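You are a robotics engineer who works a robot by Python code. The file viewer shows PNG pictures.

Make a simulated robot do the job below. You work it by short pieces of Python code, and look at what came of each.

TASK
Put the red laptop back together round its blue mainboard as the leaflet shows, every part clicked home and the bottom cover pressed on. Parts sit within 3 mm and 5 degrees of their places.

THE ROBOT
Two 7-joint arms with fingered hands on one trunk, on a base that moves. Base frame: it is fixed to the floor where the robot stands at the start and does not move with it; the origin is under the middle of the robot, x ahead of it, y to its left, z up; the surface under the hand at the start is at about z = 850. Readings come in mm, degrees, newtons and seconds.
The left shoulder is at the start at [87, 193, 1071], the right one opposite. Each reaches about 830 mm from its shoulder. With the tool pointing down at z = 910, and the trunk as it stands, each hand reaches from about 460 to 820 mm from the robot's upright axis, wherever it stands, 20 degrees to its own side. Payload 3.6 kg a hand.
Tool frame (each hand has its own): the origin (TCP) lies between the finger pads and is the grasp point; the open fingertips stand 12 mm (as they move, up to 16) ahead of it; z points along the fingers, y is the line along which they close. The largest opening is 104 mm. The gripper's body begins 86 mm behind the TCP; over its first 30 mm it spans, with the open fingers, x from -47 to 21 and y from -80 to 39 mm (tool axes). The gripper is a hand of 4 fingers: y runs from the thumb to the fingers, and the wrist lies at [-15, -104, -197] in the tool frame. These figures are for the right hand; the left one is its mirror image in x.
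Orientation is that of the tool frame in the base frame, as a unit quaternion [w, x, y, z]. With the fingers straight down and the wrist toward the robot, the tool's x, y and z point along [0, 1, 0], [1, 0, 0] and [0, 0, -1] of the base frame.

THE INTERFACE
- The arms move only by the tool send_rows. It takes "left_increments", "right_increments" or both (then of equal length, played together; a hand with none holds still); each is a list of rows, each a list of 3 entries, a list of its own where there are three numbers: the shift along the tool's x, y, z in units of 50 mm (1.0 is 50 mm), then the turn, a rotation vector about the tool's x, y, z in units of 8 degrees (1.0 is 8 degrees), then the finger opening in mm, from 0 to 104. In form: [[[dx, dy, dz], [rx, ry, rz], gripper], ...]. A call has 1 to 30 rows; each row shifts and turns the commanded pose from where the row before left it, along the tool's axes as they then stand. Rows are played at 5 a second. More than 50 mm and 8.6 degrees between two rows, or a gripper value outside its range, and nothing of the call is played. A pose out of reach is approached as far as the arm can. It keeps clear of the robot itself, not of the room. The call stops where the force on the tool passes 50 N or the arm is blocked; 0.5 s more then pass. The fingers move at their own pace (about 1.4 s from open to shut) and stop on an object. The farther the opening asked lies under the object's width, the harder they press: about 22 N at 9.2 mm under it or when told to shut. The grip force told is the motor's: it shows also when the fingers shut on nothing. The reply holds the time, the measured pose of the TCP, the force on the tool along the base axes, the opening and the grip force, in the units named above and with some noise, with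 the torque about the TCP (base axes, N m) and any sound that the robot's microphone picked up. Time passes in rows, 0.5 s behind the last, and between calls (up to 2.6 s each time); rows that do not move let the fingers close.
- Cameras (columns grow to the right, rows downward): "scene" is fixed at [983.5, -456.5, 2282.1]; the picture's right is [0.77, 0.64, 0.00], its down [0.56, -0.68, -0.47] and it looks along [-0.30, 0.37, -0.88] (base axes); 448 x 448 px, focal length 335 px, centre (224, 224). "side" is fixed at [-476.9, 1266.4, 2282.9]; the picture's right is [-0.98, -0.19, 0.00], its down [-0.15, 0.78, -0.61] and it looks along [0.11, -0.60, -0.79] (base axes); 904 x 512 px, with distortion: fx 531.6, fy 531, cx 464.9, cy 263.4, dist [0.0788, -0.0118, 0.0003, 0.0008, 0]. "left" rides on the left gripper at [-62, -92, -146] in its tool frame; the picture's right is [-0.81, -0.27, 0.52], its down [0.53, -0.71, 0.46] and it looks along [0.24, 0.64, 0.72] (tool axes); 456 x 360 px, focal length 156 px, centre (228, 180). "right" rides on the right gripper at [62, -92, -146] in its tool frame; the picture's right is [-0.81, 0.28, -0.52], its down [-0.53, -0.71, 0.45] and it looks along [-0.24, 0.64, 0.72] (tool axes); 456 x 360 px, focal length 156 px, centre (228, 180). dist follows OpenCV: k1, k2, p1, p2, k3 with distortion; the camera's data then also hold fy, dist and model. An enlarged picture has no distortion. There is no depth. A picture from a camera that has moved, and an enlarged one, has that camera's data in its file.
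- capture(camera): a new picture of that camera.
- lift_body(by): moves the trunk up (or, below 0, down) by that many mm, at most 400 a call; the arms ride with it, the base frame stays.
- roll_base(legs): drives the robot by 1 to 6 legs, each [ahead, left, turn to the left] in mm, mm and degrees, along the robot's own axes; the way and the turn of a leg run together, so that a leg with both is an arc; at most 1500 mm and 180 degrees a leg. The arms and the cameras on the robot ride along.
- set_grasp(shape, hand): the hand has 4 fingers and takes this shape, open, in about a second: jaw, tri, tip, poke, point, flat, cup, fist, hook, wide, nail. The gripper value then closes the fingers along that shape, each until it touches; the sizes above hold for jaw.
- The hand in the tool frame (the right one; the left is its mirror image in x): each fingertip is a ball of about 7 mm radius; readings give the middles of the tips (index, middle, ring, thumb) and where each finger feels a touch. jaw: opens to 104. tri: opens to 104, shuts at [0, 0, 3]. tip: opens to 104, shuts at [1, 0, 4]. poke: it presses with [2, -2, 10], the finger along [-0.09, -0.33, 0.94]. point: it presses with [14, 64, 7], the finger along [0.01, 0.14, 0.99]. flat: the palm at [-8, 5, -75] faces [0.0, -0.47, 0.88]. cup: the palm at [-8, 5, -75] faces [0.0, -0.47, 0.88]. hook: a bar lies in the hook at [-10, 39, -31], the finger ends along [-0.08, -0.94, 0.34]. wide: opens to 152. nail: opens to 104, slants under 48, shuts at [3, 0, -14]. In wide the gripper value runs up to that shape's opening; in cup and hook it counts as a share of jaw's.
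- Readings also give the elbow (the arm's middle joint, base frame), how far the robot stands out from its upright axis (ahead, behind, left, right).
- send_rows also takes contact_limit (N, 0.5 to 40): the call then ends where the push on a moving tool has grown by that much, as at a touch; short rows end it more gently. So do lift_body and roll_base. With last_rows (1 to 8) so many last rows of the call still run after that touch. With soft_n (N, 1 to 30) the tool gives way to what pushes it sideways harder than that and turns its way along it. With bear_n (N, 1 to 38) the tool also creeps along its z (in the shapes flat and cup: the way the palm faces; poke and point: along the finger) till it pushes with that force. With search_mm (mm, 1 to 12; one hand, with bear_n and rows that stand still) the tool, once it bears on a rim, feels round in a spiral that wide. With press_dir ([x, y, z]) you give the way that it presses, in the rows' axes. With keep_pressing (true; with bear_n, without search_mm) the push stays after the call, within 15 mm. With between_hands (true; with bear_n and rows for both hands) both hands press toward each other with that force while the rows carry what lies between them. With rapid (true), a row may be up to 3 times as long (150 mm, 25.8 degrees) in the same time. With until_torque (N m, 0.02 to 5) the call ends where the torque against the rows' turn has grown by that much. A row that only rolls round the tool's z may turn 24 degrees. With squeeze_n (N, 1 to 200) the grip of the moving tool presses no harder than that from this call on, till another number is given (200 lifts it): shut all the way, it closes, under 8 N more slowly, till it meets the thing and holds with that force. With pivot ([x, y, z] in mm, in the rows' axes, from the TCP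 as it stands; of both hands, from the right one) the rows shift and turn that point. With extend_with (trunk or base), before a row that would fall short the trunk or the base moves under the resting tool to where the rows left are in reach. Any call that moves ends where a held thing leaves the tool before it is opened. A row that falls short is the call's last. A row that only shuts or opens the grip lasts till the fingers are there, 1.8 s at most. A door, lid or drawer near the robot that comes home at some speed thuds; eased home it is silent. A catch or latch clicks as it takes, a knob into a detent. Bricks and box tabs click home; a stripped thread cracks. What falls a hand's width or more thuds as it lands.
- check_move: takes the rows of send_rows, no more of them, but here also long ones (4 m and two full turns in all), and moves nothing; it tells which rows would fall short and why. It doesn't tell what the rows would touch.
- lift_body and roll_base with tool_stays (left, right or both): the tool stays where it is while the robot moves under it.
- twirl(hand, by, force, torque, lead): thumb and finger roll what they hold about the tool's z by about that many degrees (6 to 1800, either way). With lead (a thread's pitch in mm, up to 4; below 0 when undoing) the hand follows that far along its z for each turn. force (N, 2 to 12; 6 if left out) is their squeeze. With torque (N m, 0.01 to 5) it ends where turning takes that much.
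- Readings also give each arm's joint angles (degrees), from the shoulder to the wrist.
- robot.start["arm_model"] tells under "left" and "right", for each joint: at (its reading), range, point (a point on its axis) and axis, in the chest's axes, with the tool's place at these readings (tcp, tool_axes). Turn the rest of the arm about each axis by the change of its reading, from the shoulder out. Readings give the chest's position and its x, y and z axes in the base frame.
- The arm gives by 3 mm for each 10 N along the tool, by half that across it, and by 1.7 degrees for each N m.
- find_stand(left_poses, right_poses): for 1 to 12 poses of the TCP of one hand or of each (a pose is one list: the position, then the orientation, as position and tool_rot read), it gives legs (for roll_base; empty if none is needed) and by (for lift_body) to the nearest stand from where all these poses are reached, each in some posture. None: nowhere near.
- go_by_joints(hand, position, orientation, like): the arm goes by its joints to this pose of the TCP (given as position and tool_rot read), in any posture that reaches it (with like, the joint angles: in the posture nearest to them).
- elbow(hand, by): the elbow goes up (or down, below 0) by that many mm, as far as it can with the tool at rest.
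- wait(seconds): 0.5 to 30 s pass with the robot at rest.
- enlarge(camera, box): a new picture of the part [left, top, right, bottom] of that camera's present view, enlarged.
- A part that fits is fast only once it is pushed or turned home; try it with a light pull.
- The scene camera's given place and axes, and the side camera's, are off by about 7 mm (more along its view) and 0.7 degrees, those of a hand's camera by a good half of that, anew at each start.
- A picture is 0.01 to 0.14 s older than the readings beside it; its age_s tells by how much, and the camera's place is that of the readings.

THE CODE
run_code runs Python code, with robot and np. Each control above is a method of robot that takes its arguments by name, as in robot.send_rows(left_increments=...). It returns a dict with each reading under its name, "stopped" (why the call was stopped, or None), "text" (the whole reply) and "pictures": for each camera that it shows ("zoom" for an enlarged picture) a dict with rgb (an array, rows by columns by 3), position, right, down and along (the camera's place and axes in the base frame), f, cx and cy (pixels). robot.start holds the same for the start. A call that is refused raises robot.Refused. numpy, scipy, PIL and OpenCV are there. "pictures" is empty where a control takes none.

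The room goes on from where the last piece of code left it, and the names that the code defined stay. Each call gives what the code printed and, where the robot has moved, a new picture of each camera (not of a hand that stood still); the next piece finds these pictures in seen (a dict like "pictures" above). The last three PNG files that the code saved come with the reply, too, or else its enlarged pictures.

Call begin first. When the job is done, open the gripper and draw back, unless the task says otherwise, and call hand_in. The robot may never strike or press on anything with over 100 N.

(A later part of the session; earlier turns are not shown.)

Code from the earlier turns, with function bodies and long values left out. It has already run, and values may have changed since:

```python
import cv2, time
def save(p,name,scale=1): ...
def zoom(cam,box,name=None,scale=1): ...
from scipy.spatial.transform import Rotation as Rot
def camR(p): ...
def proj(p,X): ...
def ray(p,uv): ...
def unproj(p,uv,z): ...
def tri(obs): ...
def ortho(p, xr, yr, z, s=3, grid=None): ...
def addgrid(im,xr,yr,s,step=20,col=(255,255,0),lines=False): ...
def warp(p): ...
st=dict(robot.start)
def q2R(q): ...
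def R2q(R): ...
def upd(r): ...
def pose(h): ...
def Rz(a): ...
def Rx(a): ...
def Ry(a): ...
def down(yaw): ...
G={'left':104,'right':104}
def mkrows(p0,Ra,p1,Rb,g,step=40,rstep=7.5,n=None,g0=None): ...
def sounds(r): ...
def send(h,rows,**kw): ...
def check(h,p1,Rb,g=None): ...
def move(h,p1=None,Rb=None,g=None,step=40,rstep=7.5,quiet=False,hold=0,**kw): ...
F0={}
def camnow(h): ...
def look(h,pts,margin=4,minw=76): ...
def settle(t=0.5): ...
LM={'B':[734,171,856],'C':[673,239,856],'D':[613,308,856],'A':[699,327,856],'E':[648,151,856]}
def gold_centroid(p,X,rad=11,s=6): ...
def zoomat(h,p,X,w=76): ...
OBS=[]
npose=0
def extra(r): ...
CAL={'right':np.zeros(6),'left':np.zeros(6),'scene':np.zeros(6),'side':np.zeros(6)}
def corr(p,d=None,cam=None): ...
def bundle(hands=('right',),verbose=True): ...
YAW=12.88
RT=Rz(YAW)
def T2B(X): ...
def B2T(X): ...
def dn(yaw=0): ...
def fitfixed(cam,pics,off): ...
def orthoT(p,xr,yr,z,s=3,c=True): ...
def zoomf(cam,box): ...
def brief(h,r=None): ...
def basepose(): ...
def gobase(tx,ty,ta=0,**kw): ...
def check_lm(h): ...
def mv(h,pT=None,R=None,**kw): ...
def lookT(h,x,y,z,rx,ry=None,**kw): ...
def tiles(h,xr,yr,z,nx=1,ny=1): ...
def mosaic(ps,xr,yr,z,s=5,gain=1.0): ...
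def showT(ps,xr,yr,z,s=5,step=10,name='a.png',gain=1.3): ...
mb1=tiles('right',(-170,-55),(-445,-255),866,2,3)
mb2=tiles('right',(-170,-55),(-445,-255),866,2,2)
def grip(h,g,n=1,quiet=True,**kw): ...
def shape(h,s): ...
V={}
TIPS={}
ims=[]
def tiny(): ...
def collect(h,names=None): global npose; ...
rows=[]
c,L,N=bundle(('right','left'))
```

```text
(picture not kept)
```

```python
CAL['right']=c['right'].copy(); CAL['left']=c['left'].copy()
for p in N: print(p,N[p])
AM=robot.start['arm_model']
def rodr(a,t):
    K=np.array([[0,-a[2],a[1]],[a[2],0,-a[0]],[-a[1],a[0],0]]); return np.eye(3)+np.sin(t)*K+(1-np.cos(t))*K@K
def chest(): return np.array(st['chest position'],float),np.array(st['chest axes'],float).T
def fk(h,q,ch=None,full=False):
    m=AM[h]; R=np.eye(3); t=np.zeros(3); ax=[];pt=[]
    for i in range(7):
        a=np.array(m['axis'][i]);a/=np.linalg.norm(a);p=np.array(m['point'][i])
        ax.append(R@a);pt.append(R@p+t)
        Ri=rodr(a,np.radians(q[i]-m['at'][i])); t=t+R@(p-Ri@p); R=R@Ri
    P=R@np.array(m['tcp'])+t; Rt=R@np.array(m['tool_axes']).T
    cp,cR=ch or chest()
    if full: return cR@P+cp,cR@Rt,np.array(ax)@cR.T,np.array(pt)@cR.T+cp
    return cR@P+cp,cR@Rt
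for h in('left','right'):
    P,R=fk(h,st[h+'_joint angles']); print(h,P-pose(h)[0],Rot.from_matrix(R.T@pose(h)[1]).as_rotvec(degrees=True),st[h+'_joint angles'])
def ik(h,P,Rt,q0,ch=None,it=60,center=0.0):
    rg=np.array(AM[h]['range']); q=np.array(q0,float); mid=rg.mean(1); half=(rg[:,1]-rg[:,0])/2
    for k in range(it):
        p,R,ax,pt=fk(h,q,ch,True)
        e=np.concatenate([(P-p)/200,Rot.from_matrix(Rt@R.T).as_rotvec()])
        J=np.vstack([np.cross(ax,p-pt).T/200,ax.T])
        Jp=J.T@np.linalg.inv(J@J.T+1e-3*np.eye(6))
        dq=np.degrees(Jp@e)
        if center and k<it-8:
            u=(q-mid)/half; dq+=(np.eye(7)-Jp@J)@(-center*u**7*20)
        dq*=min(1,15/max(1e-9,abs(dq).max())); q=np.clip(q+dq,rg[:,0],rg[:,1])
        if not center and np.linalg.norm(e)<1e-3: break
    p,R=fk(h,q,ch); return q,np.linalg.norm(P-p)+200*np.linalg.norm(Rot.from_matrix(Rt@R.T).as_rotvec())
def margin(h,q):
    rg=np.array(AM[h]['range']); return np.minimum(q-rg[:,0],rg[:,1]-q).min()
def postures(h,P,Rt,n=25,ch=None):
    rg=np.array(AM[h]['range']); rs=np.random.RandomState(0); out=[]
    for i in range(n):
        q,e=ik(h,P,Rt,rs.uniform(rg[:,0],rg[:,1]),ch,center=1)
        if e<2 and not any(abs(q-o).max()<25 for o in out): out.append(q)
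    return sorted(out,key=lambda q:-margin(h,q))
for pT,yaw in [([-144,-167,870],90),([-144,-167,870],-90),([-144,44,870],90),([120,60,870],90),([-112,-351,870],0)]:
    print(pT,yaw)
    for q in postures('right',T2B(pT),dn(yaw)):
        print('  ',np.round(q),round(margin('right',q)),'elbow',np.round(B2T(fk('right',q,full=True)[3][3])))
```

```text
1 [-0.13 -0.05  0.14  0.01 -0.    0.01]
2 [ 0.04  0.33  0.09  0.19 -0.04  0.11]
3 [ 0.01 -0.12  0.07 -0.03 -0.01 -0.02]
4 [-0.07  0.06  0.09  0.04  0.02  0.  ]
5 [ 0.12 -0.07  0.1  -0.03 -0.05  0.03]
6 [-0.05 -0.25 -0.03 -0.05  0.02 -0.06]
7 [ 0.1   0.13 -0.03  0.04 -0.02  0.02]
8 [ 0.12 -0.07 -0.12 -0.05  0.02 -0.02]
9 [-0.21 -0.15  0.02 -0.04  0.05 -0.06]
10 [ 0.07  0.15  0.25  0.07 -0.08  0.04]
11 [ 0.12 -0.12 -0.02 -0.03 -0.03 -0.03]
12 [-0.12 -0.08  0.18 -0.03  0.    0.02]
13 [-0.13  0.2  -0.12  0.04  0.06  0.04]
14 [-0.36  0.35 -0.11  0.08  0.07 -0.02]
15 [ 0.28 -0.21 -0.15 -0.08 -0.12  0.08]
16 [ 0.05 -0.07 -0.08 -0.04 -0.03  0.01]
17 [ 0.08  0.15 -0.04  0.07 -0.04 -0.  ]
18 [ 0.07 -0.07  0.13 -0.04 -0.01 -0.04]
19 [ 0.14 -0.06  0.04 -0.01 -0.03  0.01]
20 [-0.12 -0.01  0.2   0.02  0.11 -0.01]
21 [ 0.03 -0.02  0.07  0.02 -0.   -0.02]
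22 [-0.29  0.03 -0.05 -0.01  0.05  0.01]
23 [ 0.34 -0.15 -0.18 -0.16 -0.03 -0.07]
24 [-0.15 -0.1  -0.1  -0.06  0.07 -0.01]
25 [ 0.    0.21 -0.15  0.05  0.01  0.01]
26 [-0.01  0.22 -0.16  0.05  0.01  0.01]
left [0.51 0.12 0.28] [-0.04  0.04  0.02] [40.0, 75.9, 46.5, 127.8, 88.9, -108.2, 28.5]
right [0.73 1.59 0.05] [-0.03  0.06 -0.06] [131.4, 29.1, -84.3, 92.6, -88.0, 62.0, -172.6]
[-144, -167, 870] 90
   [ 98.  39. -57. 119.  89. -77. -17.] 25 elbow [-241. -517.  962.]
   [ 134.   44. -101.  119.  -73.   48.  158.] 14 elbow [-238. -538. 1100.]
   [-39. 137.  71. 119. 112. -43. -25.] 10 elbow [-239. -532. 1127.]
   [-25. 143.  54. 119. -52.  31. 144.] 4 elbow [-244. -510. 1183.]
[-144, -167, 870] -90
   [ 149.    2. -114.  102.  -69.  101.   -1.] 14 elbow [-189. -327. 1182.]
[-144, 44, 870] 90
   [100.  -0. -62.  95.  69. -81.  -7.] 23 elbow [-191. -315.  945.]
   [  90.   -7.  -50.   95. -122.   93.  167.] 5 elbow [-217. -282.  903.]
   [ 169.  -15. -140.   95. -148.  -21.  -83.] 1 elbow [-253. -242. 1256.]
[120, 60, 870] 90
[-112, -351, 870] 0
   [ 107.   69.  -70.  139. -126.   83. -111.] 5 elbow [-345. -623. 1033.]
   [ 144.   69. -111.  139. -124.   72. -103.] 5 elbow [-346. -623. 1100.]
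   [ -9. 120.  38. 139.  57. -59.  86.] 5 elbow [-345. -603. 1172.]
   [101.  68. -63. 139.  54. -86.  68.] 5 elbow [-345. -621. 1020.]
at 126 s; pictures: none, as the robot has not moved
```

```python
def goj(h,pT,R,like=None):
    P=T2B(pT); kw={}
    if like is not None:
        q,e=ik(h,P,R,like,center=0); kw['like']=[float(v) for v in q]
    r=upd(robot.go_by_joints(hand=h,position=[float(v) for v in P],orientation=R2q(R),**kw)); brief(h,r); print(st[h+'_joint angles']); return r
mv('right',[-100,-250,1080],dn(30))
try:
    goj('right',[-100,-250,1080],dn(60),[100,30,-57,110,89,-85,10])
except robot.Refused as e: print('refused',e)
A=[]
for i in range(8):
    settle(0.5); cpic=camnow('right'); p,R=pose('right')
    A.append(np.concatenate([B2T(p),B2T(cpic['position']),Rot.from_matrix(camR(cpic)).as_rotvec(degrees=True),Rot.from_matrix(camR(cpic)@R).as_rotvec(degrees=True)]))
print(np.array(A))
```

```text
R T [-100.9 -247.7 1078.3] ypr [29.8 -0.3  0.1] F [0.2, 0.7, -0.3] M [-0.02, -0.02, 0.04] open 98.0 gf 0.0 stop None ['right turn: [100.0, -30.0]']
R T [-100.2 -249.1 1078.5] ypr [59.9 -0.4 -0.1] F [0.1, 0.0, -0.4] M [-0.01, 0.0, -0.01] open 98.0 gf 0.1 stop None []
[129.1, 45.9, -53.2, 107.8, 102.4, -89.6, 7.3]
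[[ -99.96 -249.07 1078.6  -200.18 -298.88 1226.4   142.54   13.14   39.33   33.24  -48.14 -142.67]
 [-100.03 -248.95 1078.6  -200.28 -298.86 1226.4   142.53   13.16   39.34   33.25  -48.15 -142.65]
 [-100.03 -248.95 1078.6  -200.28 -298.86 1226.4   142.53   13.16   39.34   33.25  -48.15 -142.65]
 [ -99.96 -249.07 1078.6  -200.28 -298.86 1226.4   142.53   13.15   39.34   33.25  -48.15 -142.66]
 [ -99.96 -249.07 1078.6  -200.28 -298.86 1226.4   142.54   13.15   39.34   33.25  -48.14 -142.66]
 [ -99.96 -249.07 1078.6  -200.28 -298.86 1226.4   142.54   13.15   39.34   33.25  -48.14 -142.66]
 [ -99.94 -248.97 1078.6  -200.28 -298.86 1226.4   142.54   13.15   39.34   33.25  -48.14 -142.66]
 [ -99.94 -248.97 1078.6  -200.28 -298.86 1226.4   142.53   13.15   39.34   33.25  -48.15 -142.65]]
at 139 s; pictures: scene, right, side
```

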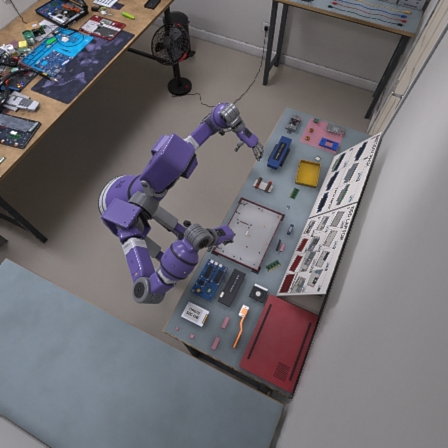

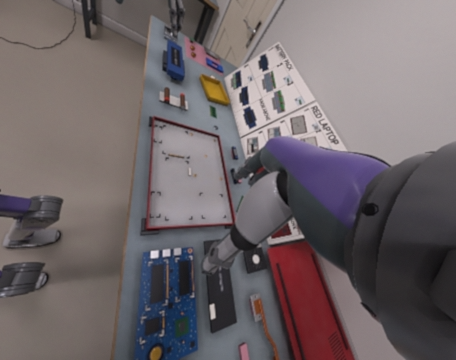

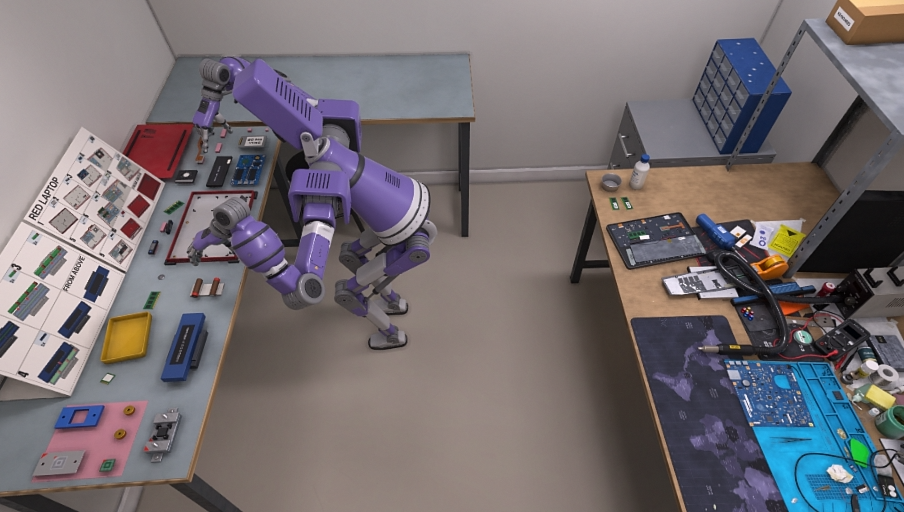

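```python
def chest_at(tx,ty,ta=0):
    x,y,a=st['robot x, y, heading']; cp,cR=chest()
    Rr=Rz(ta+YAW-a); return Rr@(cp-np.array([x,y,0]))+T2B([tx,ty,0]),Rr@cR
def reach(h,pT,R,base=None,q0=None,v=True):
    ch=chest_at(*base) if base else None
    q,e=ik(h,T2B(pT),R,st[h+'_joint angles'] if q0 is None else q0,ch,center=1)
    if v: print(h[0],pT,np.round(q),'err',round(e,1),'marg',round(margin(h,q)),'elbow',np.round(B2T(fk(h,q,ch,True)[3][3])))
    return q,e
for b in [(-500,40),(-480,80)]:
    print(b)
    for pT in [[120,60,870],[120,-50,870],[-144,44,870],[-144,-167,870]]: reach('right',pT,dn(90),b)
gobase(-490,60,0)
mv('right',[40,-60,960],dn(80),hold=2)
V['spk1']=tiles('right',(85,155),(-85,100),865,1,2)
showT(V['spk1'],(70,170),(-100,120),868,6,name='a.png')
```

```text
(-500, 40)
r [120, 60, 870] [115.  13. -66.  54.  99. -78. -52.] err 0.0 marg 36 elbow [-107. -197. 1021.]
r [120, -50, 870] [114.  27. -66.  60. 104. -82. -60.] err 0.0 marg 33 elbow [-126. -270. 1020.]
r [-144, 44, 870] [107.  41. -70. 131.  87. -68.  -2.] err 0.0 marg 13 elbow [-170. -338.  997.]
r [-144, -167, 870] [ 88.  81. -50. 130. 115. -70. -47.] err 0.0 marg 14 elbow [-347. -459. 1036.]
(-480, 80)
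r [120, 60, 870] [113.  22. -67.  66. 100. -78. -50.] err 0.0 marg 37 elbow [ -99. -206. 1014.]
r [120, -50, 870] [113.  35. -66.  68. 106. -82. -59.] err 0.0 marg 33 elbow [-126. -270. 1018.]
r [-144, 44, 870] [105.  50. -67. 138.  90. -67.  -5.] err 0.0 marg 6 elbow [-183. -336.  998.]
r [-144, -167, 870] [ 88.  92. -53. 130. 122. -68. -58.] err 0.0 marg 14 elbow [-373. -427. 1069.]
base (array([-490.79,   61.36]), 0.019999999999999574) None [] [523.0, 286.0, 570.0, 477.0]
R T [ 39.6 -61.9 959.4] ypr [79.9  0.   0. ] F [0.4, -0.1, 0.9] M [0.02, -0.01, 0.01] open 98.0 gf 0.1 stop None ['right turn: [220.0, -130.0]']
at 145 s; pictures: scene, right, left, side, a.png
```

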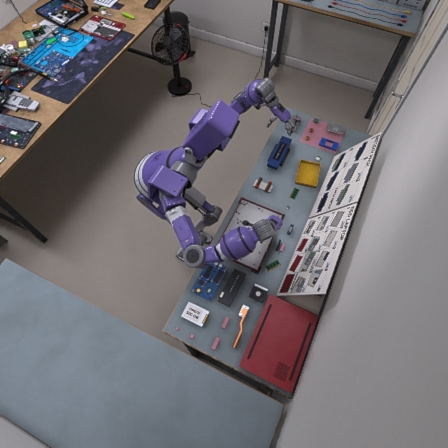

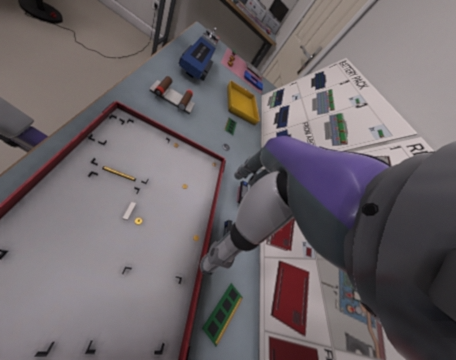

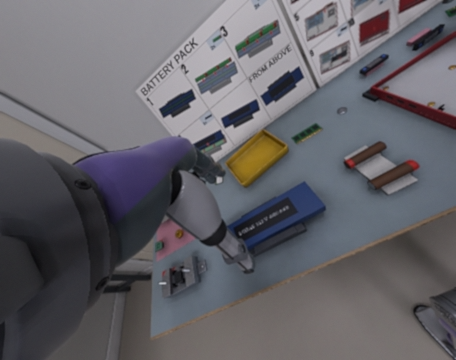

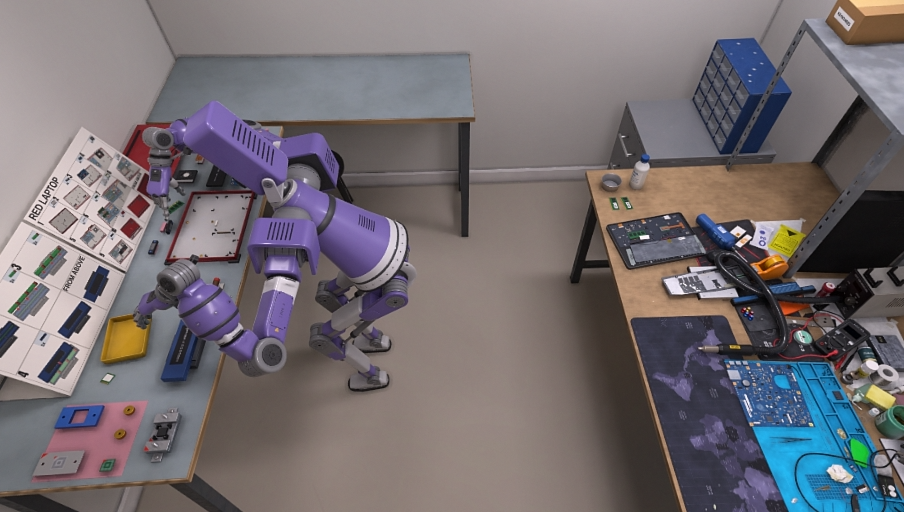

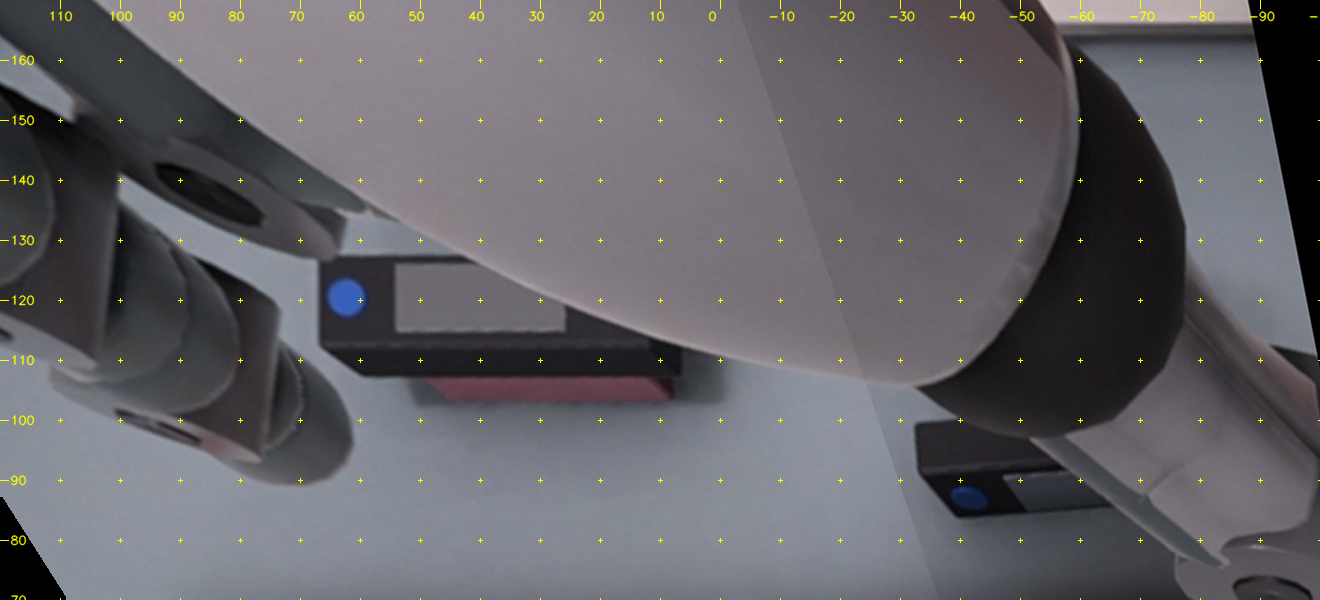

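```python
mv('right',[50,-150,960],dn(10),hold=2)
V['spk1']=tiles('right',(85,140),(-100,80),865,1,2)
V['ram1']=[lookT('right',120,-170,852,35,45)]
mv('right',[70,-20,950],dn(0),hold=2)
V['spk2']=[lookT('right',120,38,868,20,40)]
V['spk2b']=[lookT('right',100,-60,860,25,40)]
V['coin']=[lookT('right',55,155,852,20,20)]
a=showT(V['spk1'],(70,150),(-110,90),868,7,name=None)
b=showT(V['spk2']+V['spk2b'],(70,150),(-110,90),868,7,name=None)
save(np.vstack([a,b]),'a.png')
a=showT(F0['cD'],(70,150),(-110,90),868,7,name=None)
b=showT(F0['sA'],(70,150),(-110,90),868,7,name=None)
save(np.vstack([a,b]),'b.png')
```

```text
R T [  52.1 -150.7  960.5] ypr [10.  -0.   0.2] F [0.9, 0.4, 0.1] M [0.0, 0.02, 0.0] open 98.0 gf 0.0 stop None ['right turn: [160.0, -180.0]']
R T [ 68.1 -17.1 949.2] ypr [ 0.1  0.1 -0.2] F [0.6, 0.7, 0.4] M [0.02, -0.04, -0.02] open 98.0 gf 0.1 stop None ['right turn: [140.0, -150.0]']
at 151 s; pictures: scene, right, side, a.png, b.png
```

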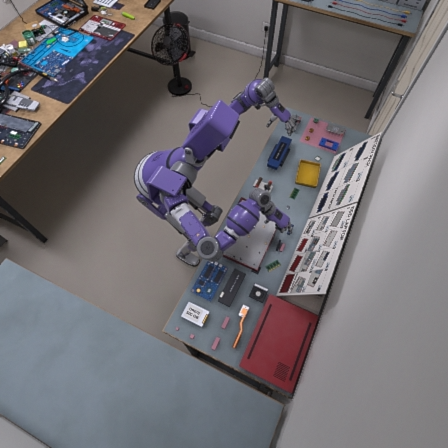

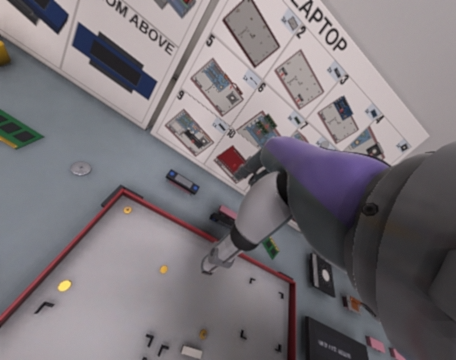

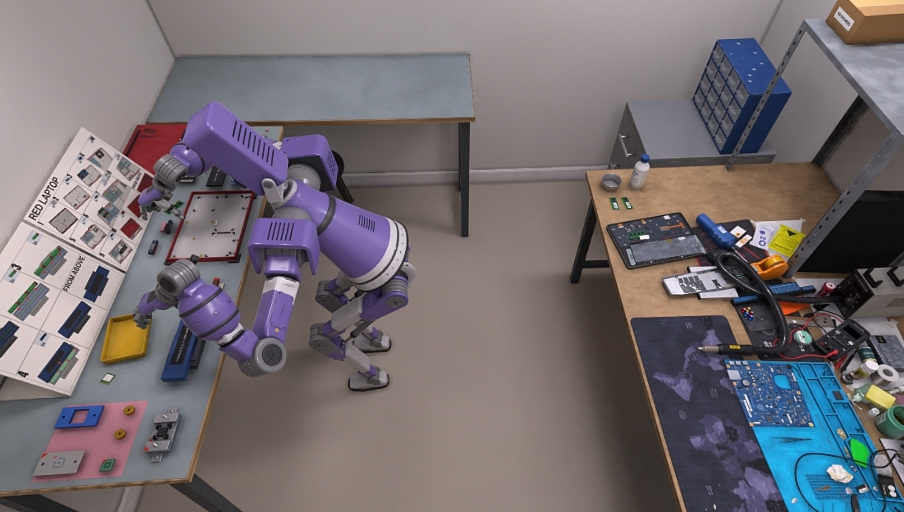

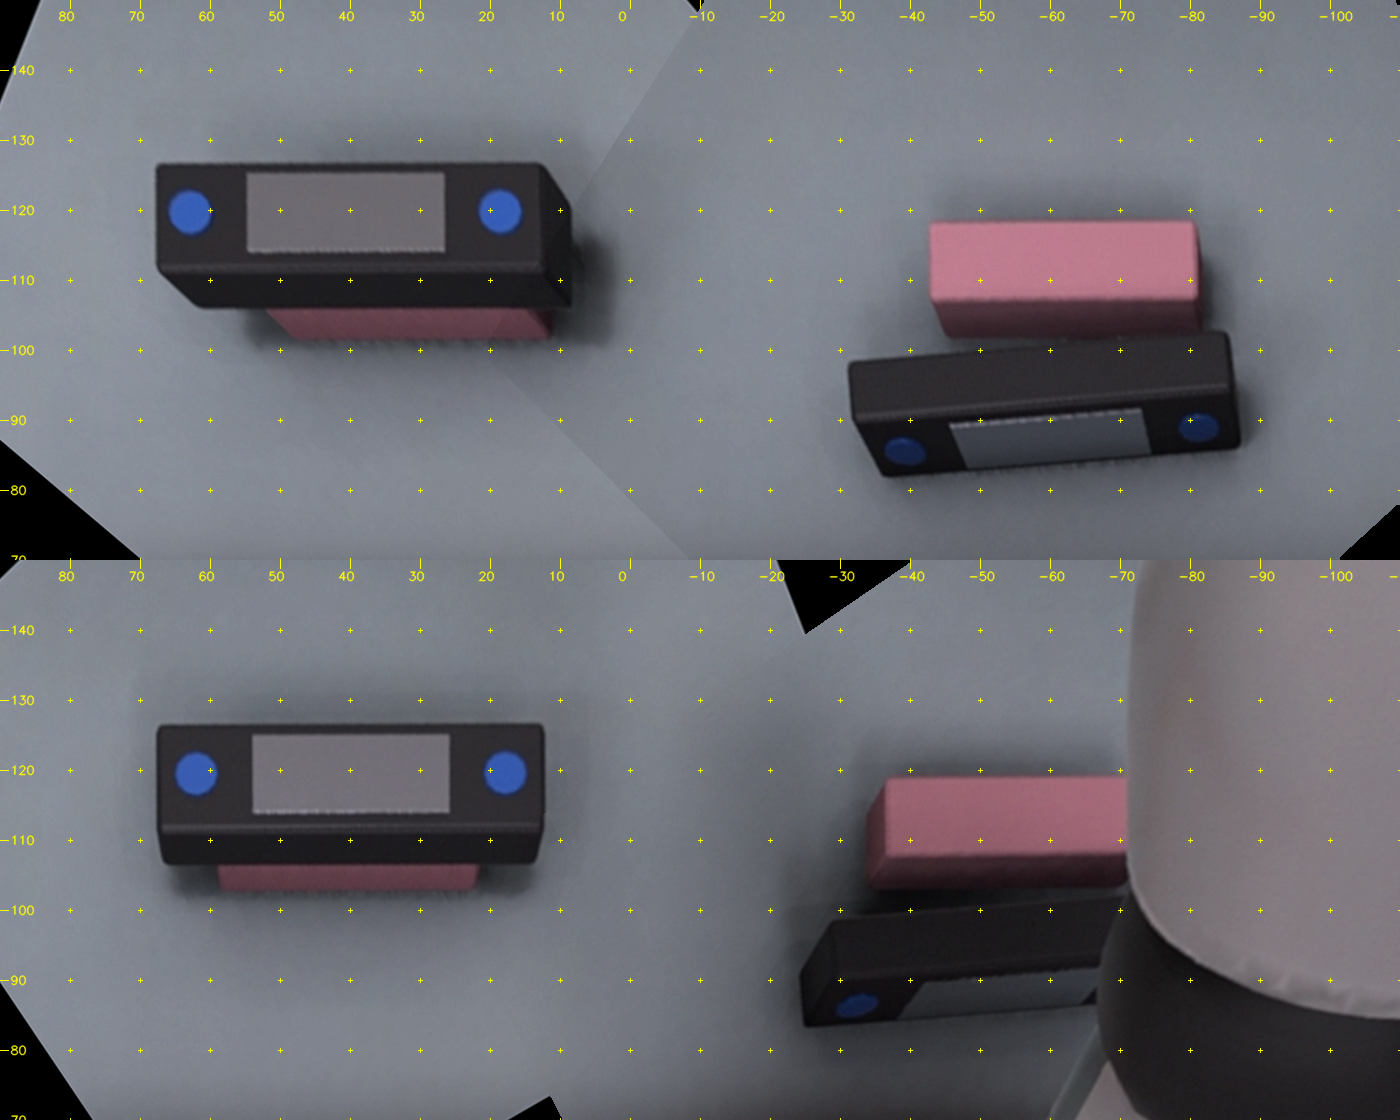

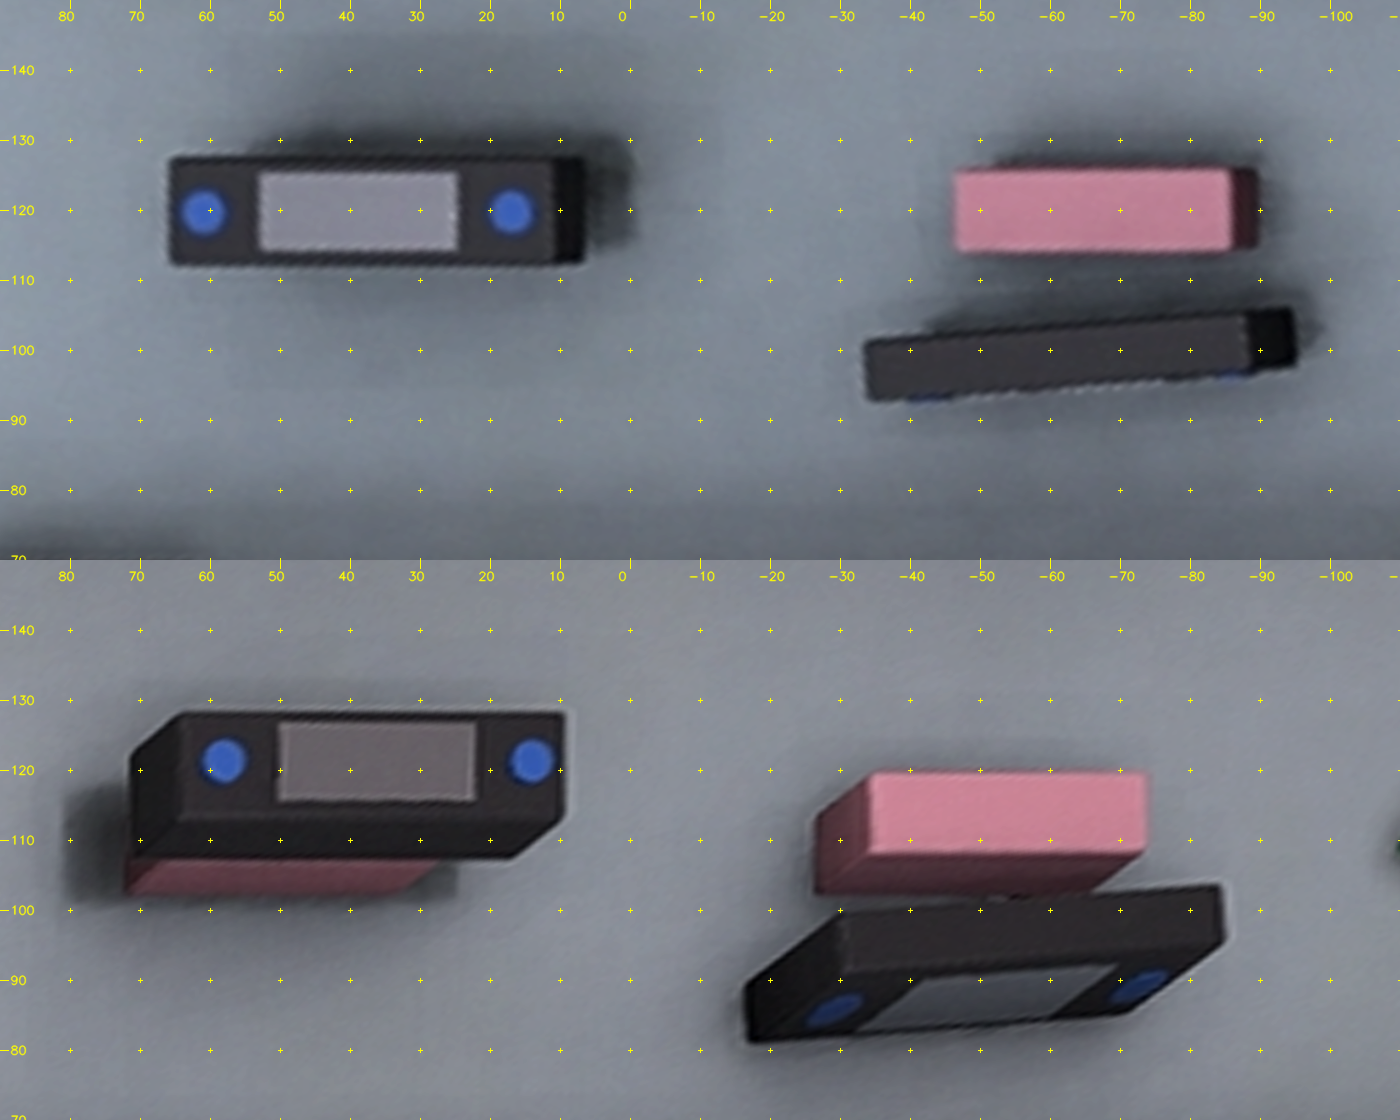

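```python
for k in L: LM[k]=L[k].copy()
old=T2B([119.5,40,868.5])
YAW=13.05; RT=Rz(YAW); OT=np.array([*np.mean([LM[k] for k in 'ABCDE'],0)[:2],0.])
for k in LM: print(k,B2T(LM[k]))
fitfixed('scene',[F0['cA']],np.array([-16,12,0])); fitfixed('side',[F0['sA']],np.array([-6,20,0]))
spkA=B2T(old); print(spkA)
def goto(h,pT,R=None,tol=0.3,n=3,quiet=False,**kw):
    if R is None: R=pose(h)[1]
    P=T2B(pT); r=move(h,P,R,quiet=True,hold=1,**kw)
    kw.pop('g',None)
    for i in range(n):
        if r['stopped'] or 'out of reach' in r['text']: break
        p,Rn=pose(h); e=np.linalg.norm(P-p); a=np.linalg.norm(Rot.from_matrix(R@Rn.T).as_rotvec(degrees=True))
        if e<tol and a<0.25: break
        r=move(h,P,R,quiet=True,hold=1,**kw)
    if not quiet or 'out of reach' in r['text']: brief(h,r)
    return r
def tipsT(h):
    p,R=pose(h); return B2T(np.array(st[h+'_fingertips'])@R.T+p)
mv('right',[90,38,950],dn(90),g=72)
goto('right',[spkA[0],spkA[1],895],dn(90))
print(tipsT('right'))
z=lookT('right',spkA[0],spkA[1],875,25,55); save(z,'a.png',2)
save(zoom('side',[100,190,250,275]),'b.png')
```

```text
B [ 42.94 -77.82 859.65]
C [  0.01  -0.01 859.67]
D [-42.93  77.83 859.7 ]
A [ 42.86  77.85 859.57]
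E [-42.87 -77.85 859.49]
scene 5 [-2.08  1.41 -4.14  0.47 -0.22 -0.59] [-0.02  0.01 -0.01  0.06  0.02  0.09  0.07 -0.1  -0.05 -0.06]
side 5 [-1.97 -2.75  2.9  -0.25 -0.19 -0.2 ] [ 0.04  0.03  0.03  0.03 -0.03 -0.04 -0.01  0.   -0.03 -0.03]
[120.    38.66 868.5 ]
R T [ 91.   38.3 950.3] ypr [90.2 -0.3  0.2] F [0.8, -0.3, 1.7] M [0.01, 0.0, 0.01] open 68.9 gf 0.0 stop None ['right turn: [200.0, -50.0]']
R T [118.7  38.4 894.6] ypr [90.  -0.1  0.1] F [0.7, -0.7, -0.2] M [0.0, 0.0, 0.0] open 68.9 gf 0.0 stop None ['right turn: [190.0, -30.0]']
[[118.08  82.03 891.  ]
 [127.9   35.03 941.38]
 [144.11  31.42 949.64]
 [119.33  -5.27 891.5 ]]
at 159 s; pictures: scene, right, side, a.png, b.png
```

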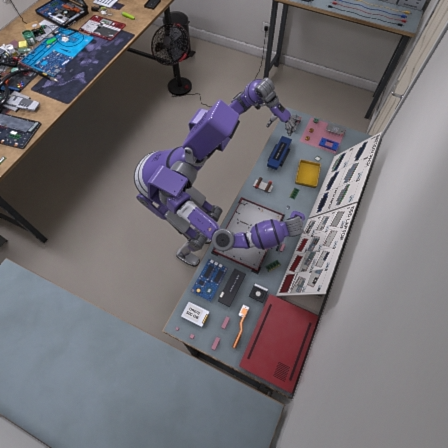

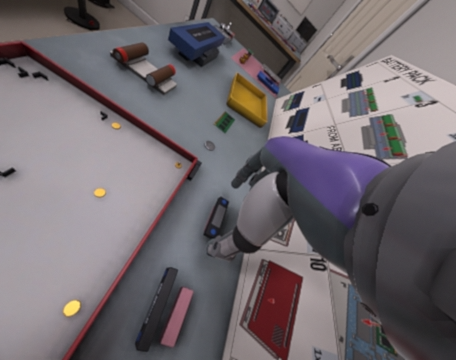

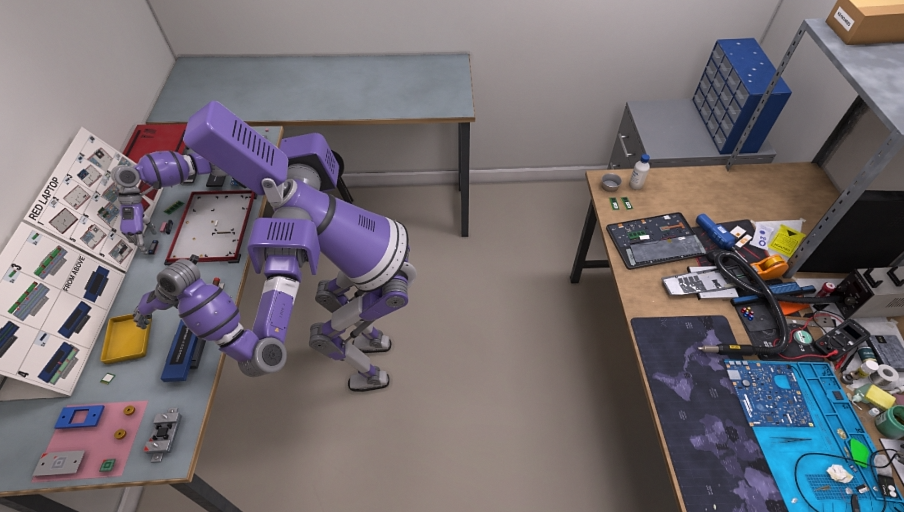

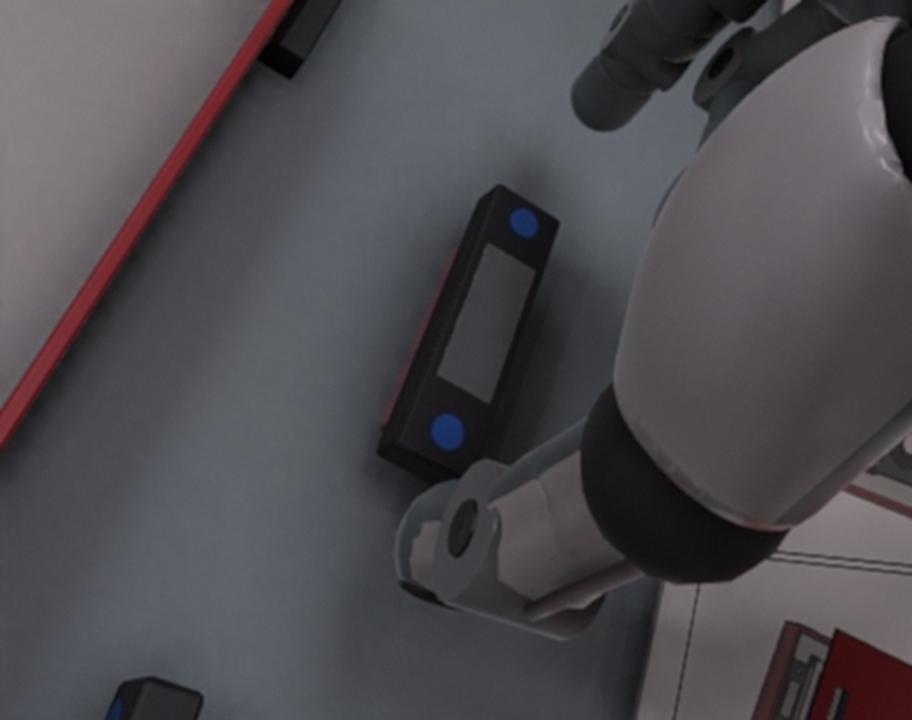

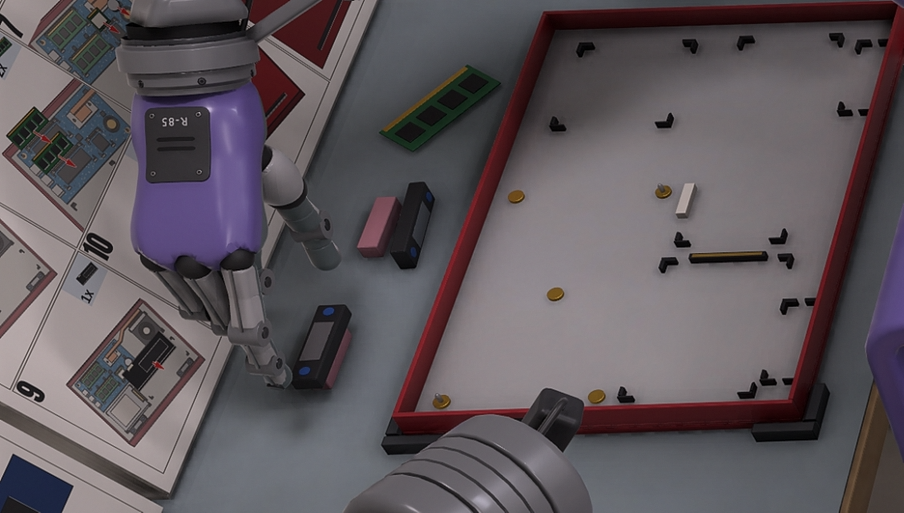

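```python
def rel(h,dT,n=1,g=None,hold=0,quiet=True,drot=None,**kw):
    p,R=pose(h); Rb=R if drot is None else RT@Rot.from_rotvec(drot,degrees=True).as_matrix()@RT.T@R
    g=G[h] if g is None else g
    rows=mkrows(p,R,p+RT@np.asarray(dT,float),Rb,g,n=n)+[[[0,0,0],[0,0,0],float(g)]]*hold
    r=send(h,rows,**kw)
    if not quiet or r['stopped']: brief(h,r)
    return r
for d in [(1,0,0),(1,0,0),(0,0,0),(1,0,0),(-1,0,0),(-1,0,0),(-1,0,0),(-1,0,0),(0,0,0),(.5,0,0),(.5,0,0),(.5,0,0),(.5,0,0),(0,1,0),(0,1,0),(0,-1,0),(0,-1,0),(0,-1,0),(0,1,0),(0,0,1),(0,0,1),(0,0,-1),(0,0,-1)]:
    rel('right',d); cp=corr(camnow('right'),cam='right')
    print(d,np.round(B2T(pose('right')[0]),1))
```

```text
(1, 0, 0) [119.9  37.7 894.9]
(1, 0, 0) [119.8  37.9 895.1]
(0, 0, 0) [119.8  37.9 895.1]
(1, 0, 0) [121.7  37.7 894.3]
(-1, 0, 0) [121.7  38.5 893.6]
(-1, 0, 0) [121.8  38.3 893.5]
(-1, 0, 0) [120.8  37.7 893.3]
(-1, 0, 0) [117.9  37.2 893.6]
(0, 0, 0) [118.   37.2 893.5]
(0.5, 0, 0) [117.9  37.1 893.5]
(0.5, 0, 0) [119.   38.9 892.6]
(0.5, 0, 0) [119.3  38.4 895.7]
(0.5, 0, 0) [119.3  38.4 895.8]
(0, 1, 0) [119.3  38.7 893.5]
(0, 1, 0) [119.7  40.6 894.7]
(0, -1, 0) [120.1  39.5 894.2]
(0, -1, 0) [120.5  38.1 895.7]
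(0, -1, 0) [120.   38.4 894.1]
(0, 1, 0) [119.7  38.4 895. ]
(0, 0, 1) [120.   38.  895.2]
(0, 0, 1) [119.4  37.9 895.8]
(0, 0, -1) [120.6  38.1 895.5]
(0, 0, -1) [119.3  37.7 893.4]
at 169 s; pictures: scene, side
```

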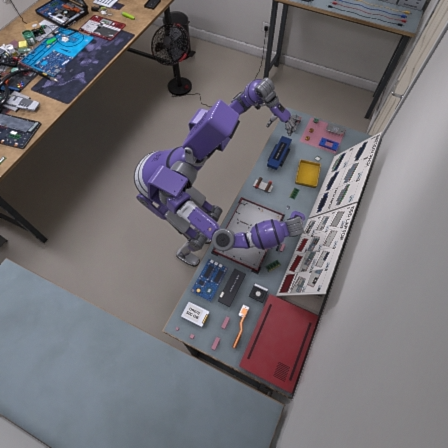

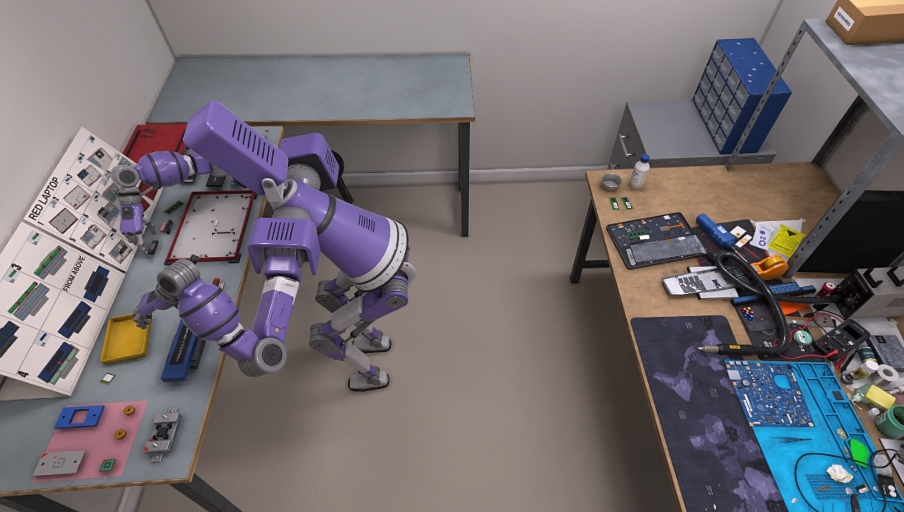

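```python
def goto(h,pT,R=None,tol=0.5,ztol=None,n=8,quiet=False,gain=0.5,**kw):
    if R is None: R=pose(h)[1]
    ztol=tol*1.4 if ztol is None else ztol
    P=T2B(pT); r=move(h,P,R,quiet=True,hold=1,**kw)
    kw.pop('g',None); i=0
    for i in range(n):
        if r['stopped'] or 'out of reach' in r['text']: break
        p,Rn=pose(h); e=P-p; rv=Rot.from_matrix(R@Rn.T).as_rotvec(degrees=True)
        if np.linalg.norm(e[:2])<tol and abs(e[2])<ztol and np.linalg.norm(rv)<0.4: break
        r=move(h,p+gain*e,Rot.from_rotvec(rv*gain,degrees=True).as_matrix()@Rn,quiet=True,**kw)
    if not quiet or 'out of reach' in r['text']: print('it',i,end=' '); brief(h,r)
    return r
def blobs(p,xr,yr,z,fn,s=8,minA=8,maxA=1e9):
    im=cv2.GaussianBlur(orthoT(p,xr,yr,z,s).astype(np.float32),(0,0),1)
    m=fn(im).astype(np.uint8); n,lab,stt,cen=cv2.connectedComponentsWithStats(m); out=[]
    for i in range(1,n):
        A=stt[i,4]/s/s
        if minA<A<maxA: out.append((xr[1]-(cen[i][1]+.5)/s,yr[1]-(cen[i][0]+.5)/s,A))
    return np.array(out)
blue=lambda im:(im[...,2]-im[...,0]>35)&(im[...,2]>1.5*im[...,0])
print(blobs(z,(100,140),(0,80),868.7,blue))
goto('right',[120,39,869.8],dn(90),step=10)
z=lookT('right',120,39,868,20,45); print(blobs(z,(100,140),(0,80),868.7,blue)); print(tipsT('right')[[0,3]])
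save(z,'a.png',1.5)
```

```text
[[119.54  15.42  28.91]
 [119.45  59.27  28.94]]
it 4 R T [120.   38.5 870.1] ypr [89.9 -0.2  0.1] F [-0.6, -0.8, 1.0] M [0.0, -0.01, 0.04] open 68.9 gf 0.1 stop None ['right turn: [190.0, -30.0]']
[[119.36  15.82  27.91]
 [119.27  59.67  25.34]]
[[119.43  82.16 866.58]
 [120.51  -5.15 866.92]]
at 172 s; pictures: scene, right, side, a.png
```

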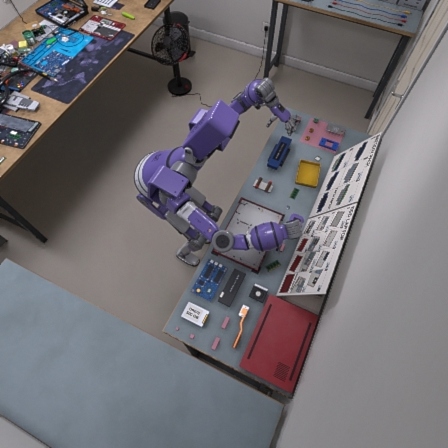

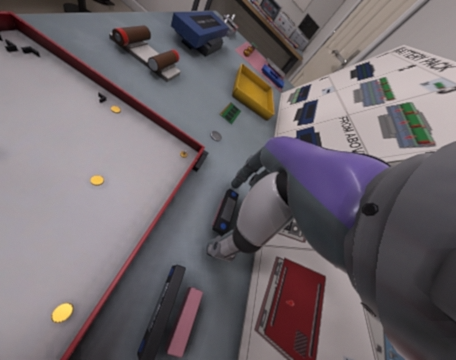

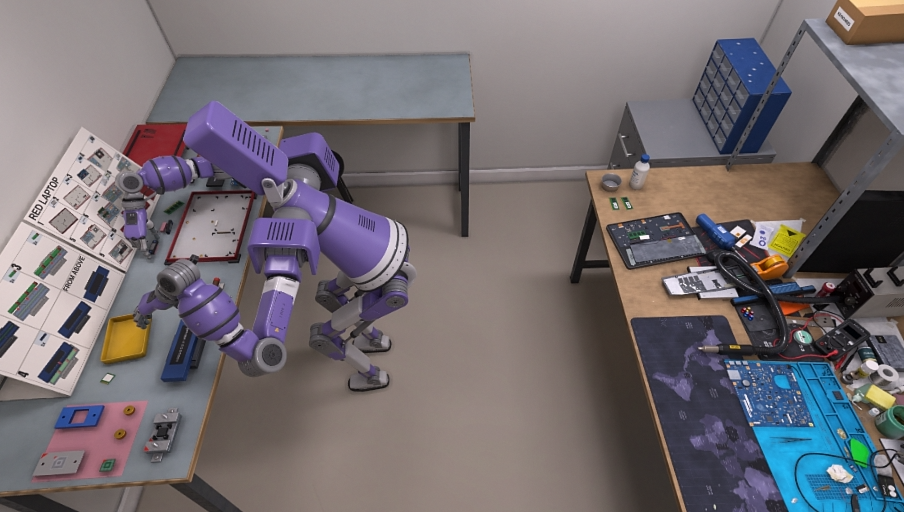

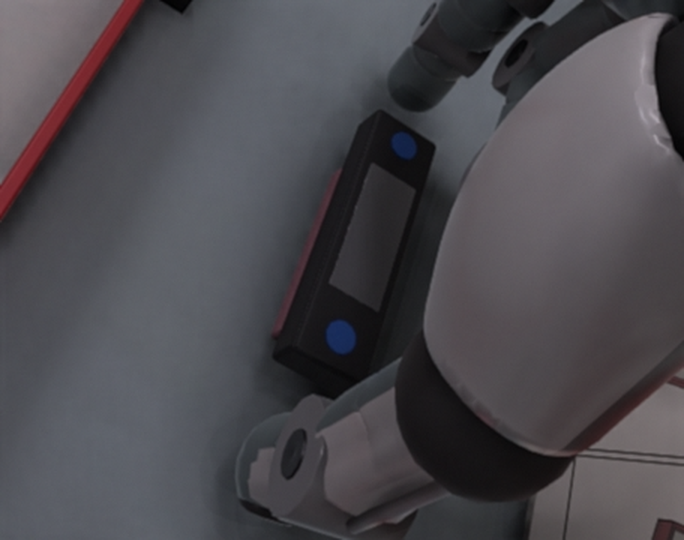

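```python
r=grip('right',40,2,quiet=False,squeeze_n=8)
print(r['text'].split('right_position')[1])
z=lookT('right',120,39,868,20,45); print(blobs(z,(100,140),(0,80),868.7,blue))
rel('right',(0,0,25),n=3,quiet=False)
p=B2T(pose('right')[0])
z2=lookT('right',p[0],p[1],p[2],20,45); print(blobs(z2,(100,140),(0,80),p[2]-1.5,blue))
save(np.hstack([z['rgb'],z2['rgb']]),'a.png',1.3)
```

```text
R T [120.1  38.5 870.4] ypr [89.9 -0.2 -0. ] F [-0.6, 0.8, 0.3] M [0.01, -0.01, 0.0] open 50.2 gf 7.7 stop None ['right turn: [190.0, -30.0]']
: [774.9, 298.2, 870.4]
right_tool_rot: [0.0, -0.113, 0.994, 0.002]
right_ft_force: [-0.6, 0.8, 0.3]
right_mean force: [0.26, 0.08, 0.01]
right_moment: [0.01, -0.01, 0.0]
right_opening: 50.2
right_finger_force: 7.7
right_shape: tip
right_fingertips: [[0.1, 30.9, 3.6], [-8.7, -4.3, -53.7], [-24.6, -6.9, -61.0], [-0.7, -35.4, 3.0]]
right_touch: [[0.7, 27.3, 4.4], -, -, [-0.2, -29.3, 2.7]]
right_joint angles: [109.9, 19.6, -61.2, 62.6, 95.9, -81.0, -52.2]
right_elbow: [609.6, 1.0, 1007.7]
right joints allow a turn about the tool's z of: [190.0, -30.0]
trunk travel left (down, up): [-300.0, 237.0]
robot x, y, heading: [175.1, 183.3, 12.9]
stands out: [676.0, 284.0, 569.0, 352.0]
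chest position: [244.0, 198.0, 1081.5]
chest axes: [[0.8054, 0.1847, -0.5633], [-0.2235, 0.9747, 0.0], [0.549, 0.1259, 0.8263]]
[[119.36  14.51  25.56]
 [119.09  58.08  25.75]]
R T [120.8  37.3 894.8] ypr [89.9 -0.2 -0. ] F [-0.3, -0.8, -1.0] M [0.04, 0.0, 0.03] open 50.1 gf 7.6 stop None ['right turn: [190.0, -30.0]']
[[120.17  13.38  24.72]
 [120.01  56.79  25.89]]
at 174 s; pictures: scene, right, side, a.png
```

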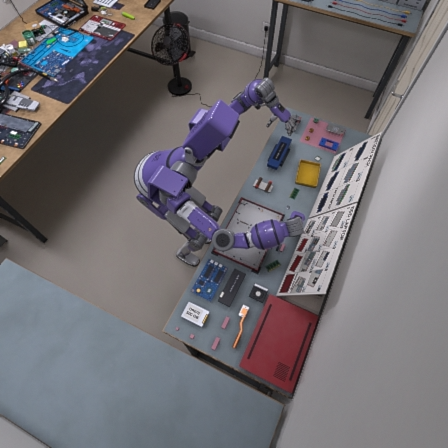

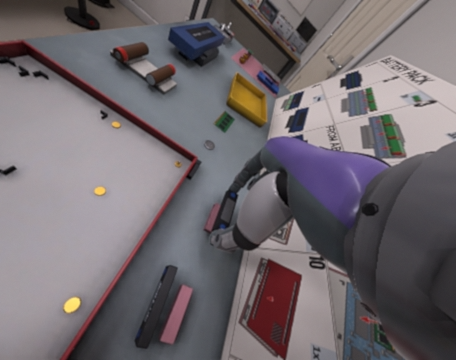

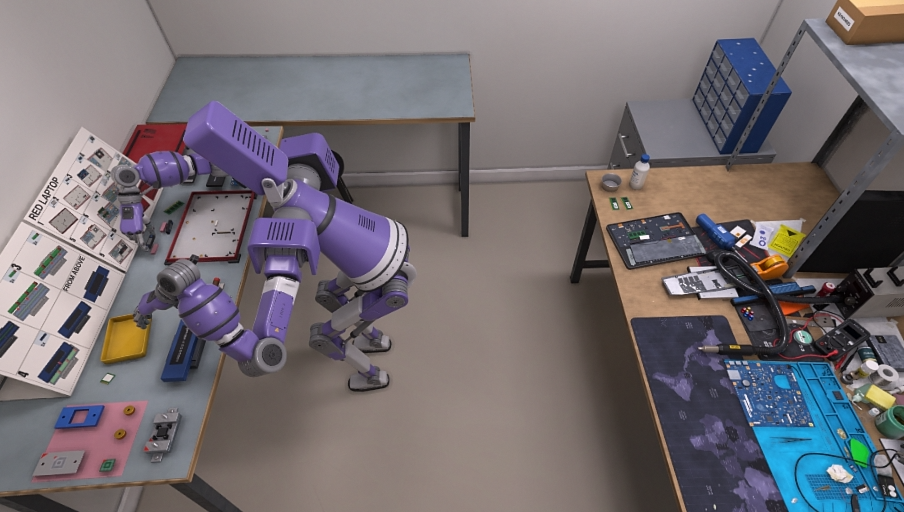

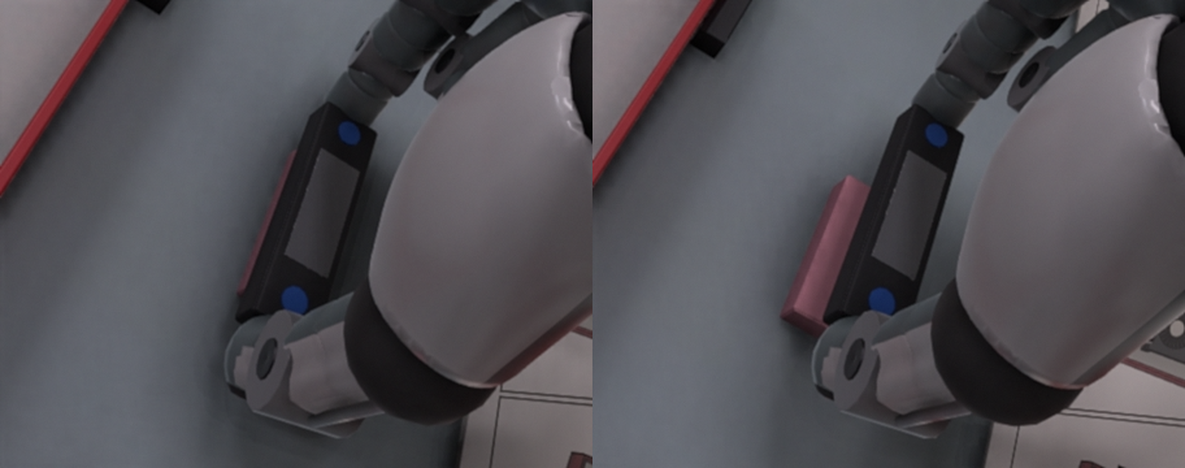

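```python
mv('right',[100,38,925],dn(90),quiet=True)
mv('right',[-115,40,915],dn(90),step=30,hold=2)
z=lookT('right',-144,42,860,18,40)
a=showT(z,(-170,-110),(-10,110),859,10,5,name=None)
b=showT(F0['cA'],(-170,-110),(-10,110),859,10,5,name=None)
save(np.vstack([a,b]),'a.png'); print(B2T(corr(z)['position']),B2T(corr(F0['cA'])['position']),B2T(corr(F0['sA'])['position']))
```

```text
R T [-116.    40.2  914.3] ypr [90.4  0.1  0.1] F [-0.2, -0.3, -0.1] M [-0.01, -0.01, 0.03] open 50.1 gf 8.3 stop None ['right turn: [50.0, -180.0]']
[-176.55  -53.19 1057.62] [ 152.44 -747.59 2285.08] [-878.98 1260.35 2282.29]
at 177 s; pictures: scene, right, side, a.png
```

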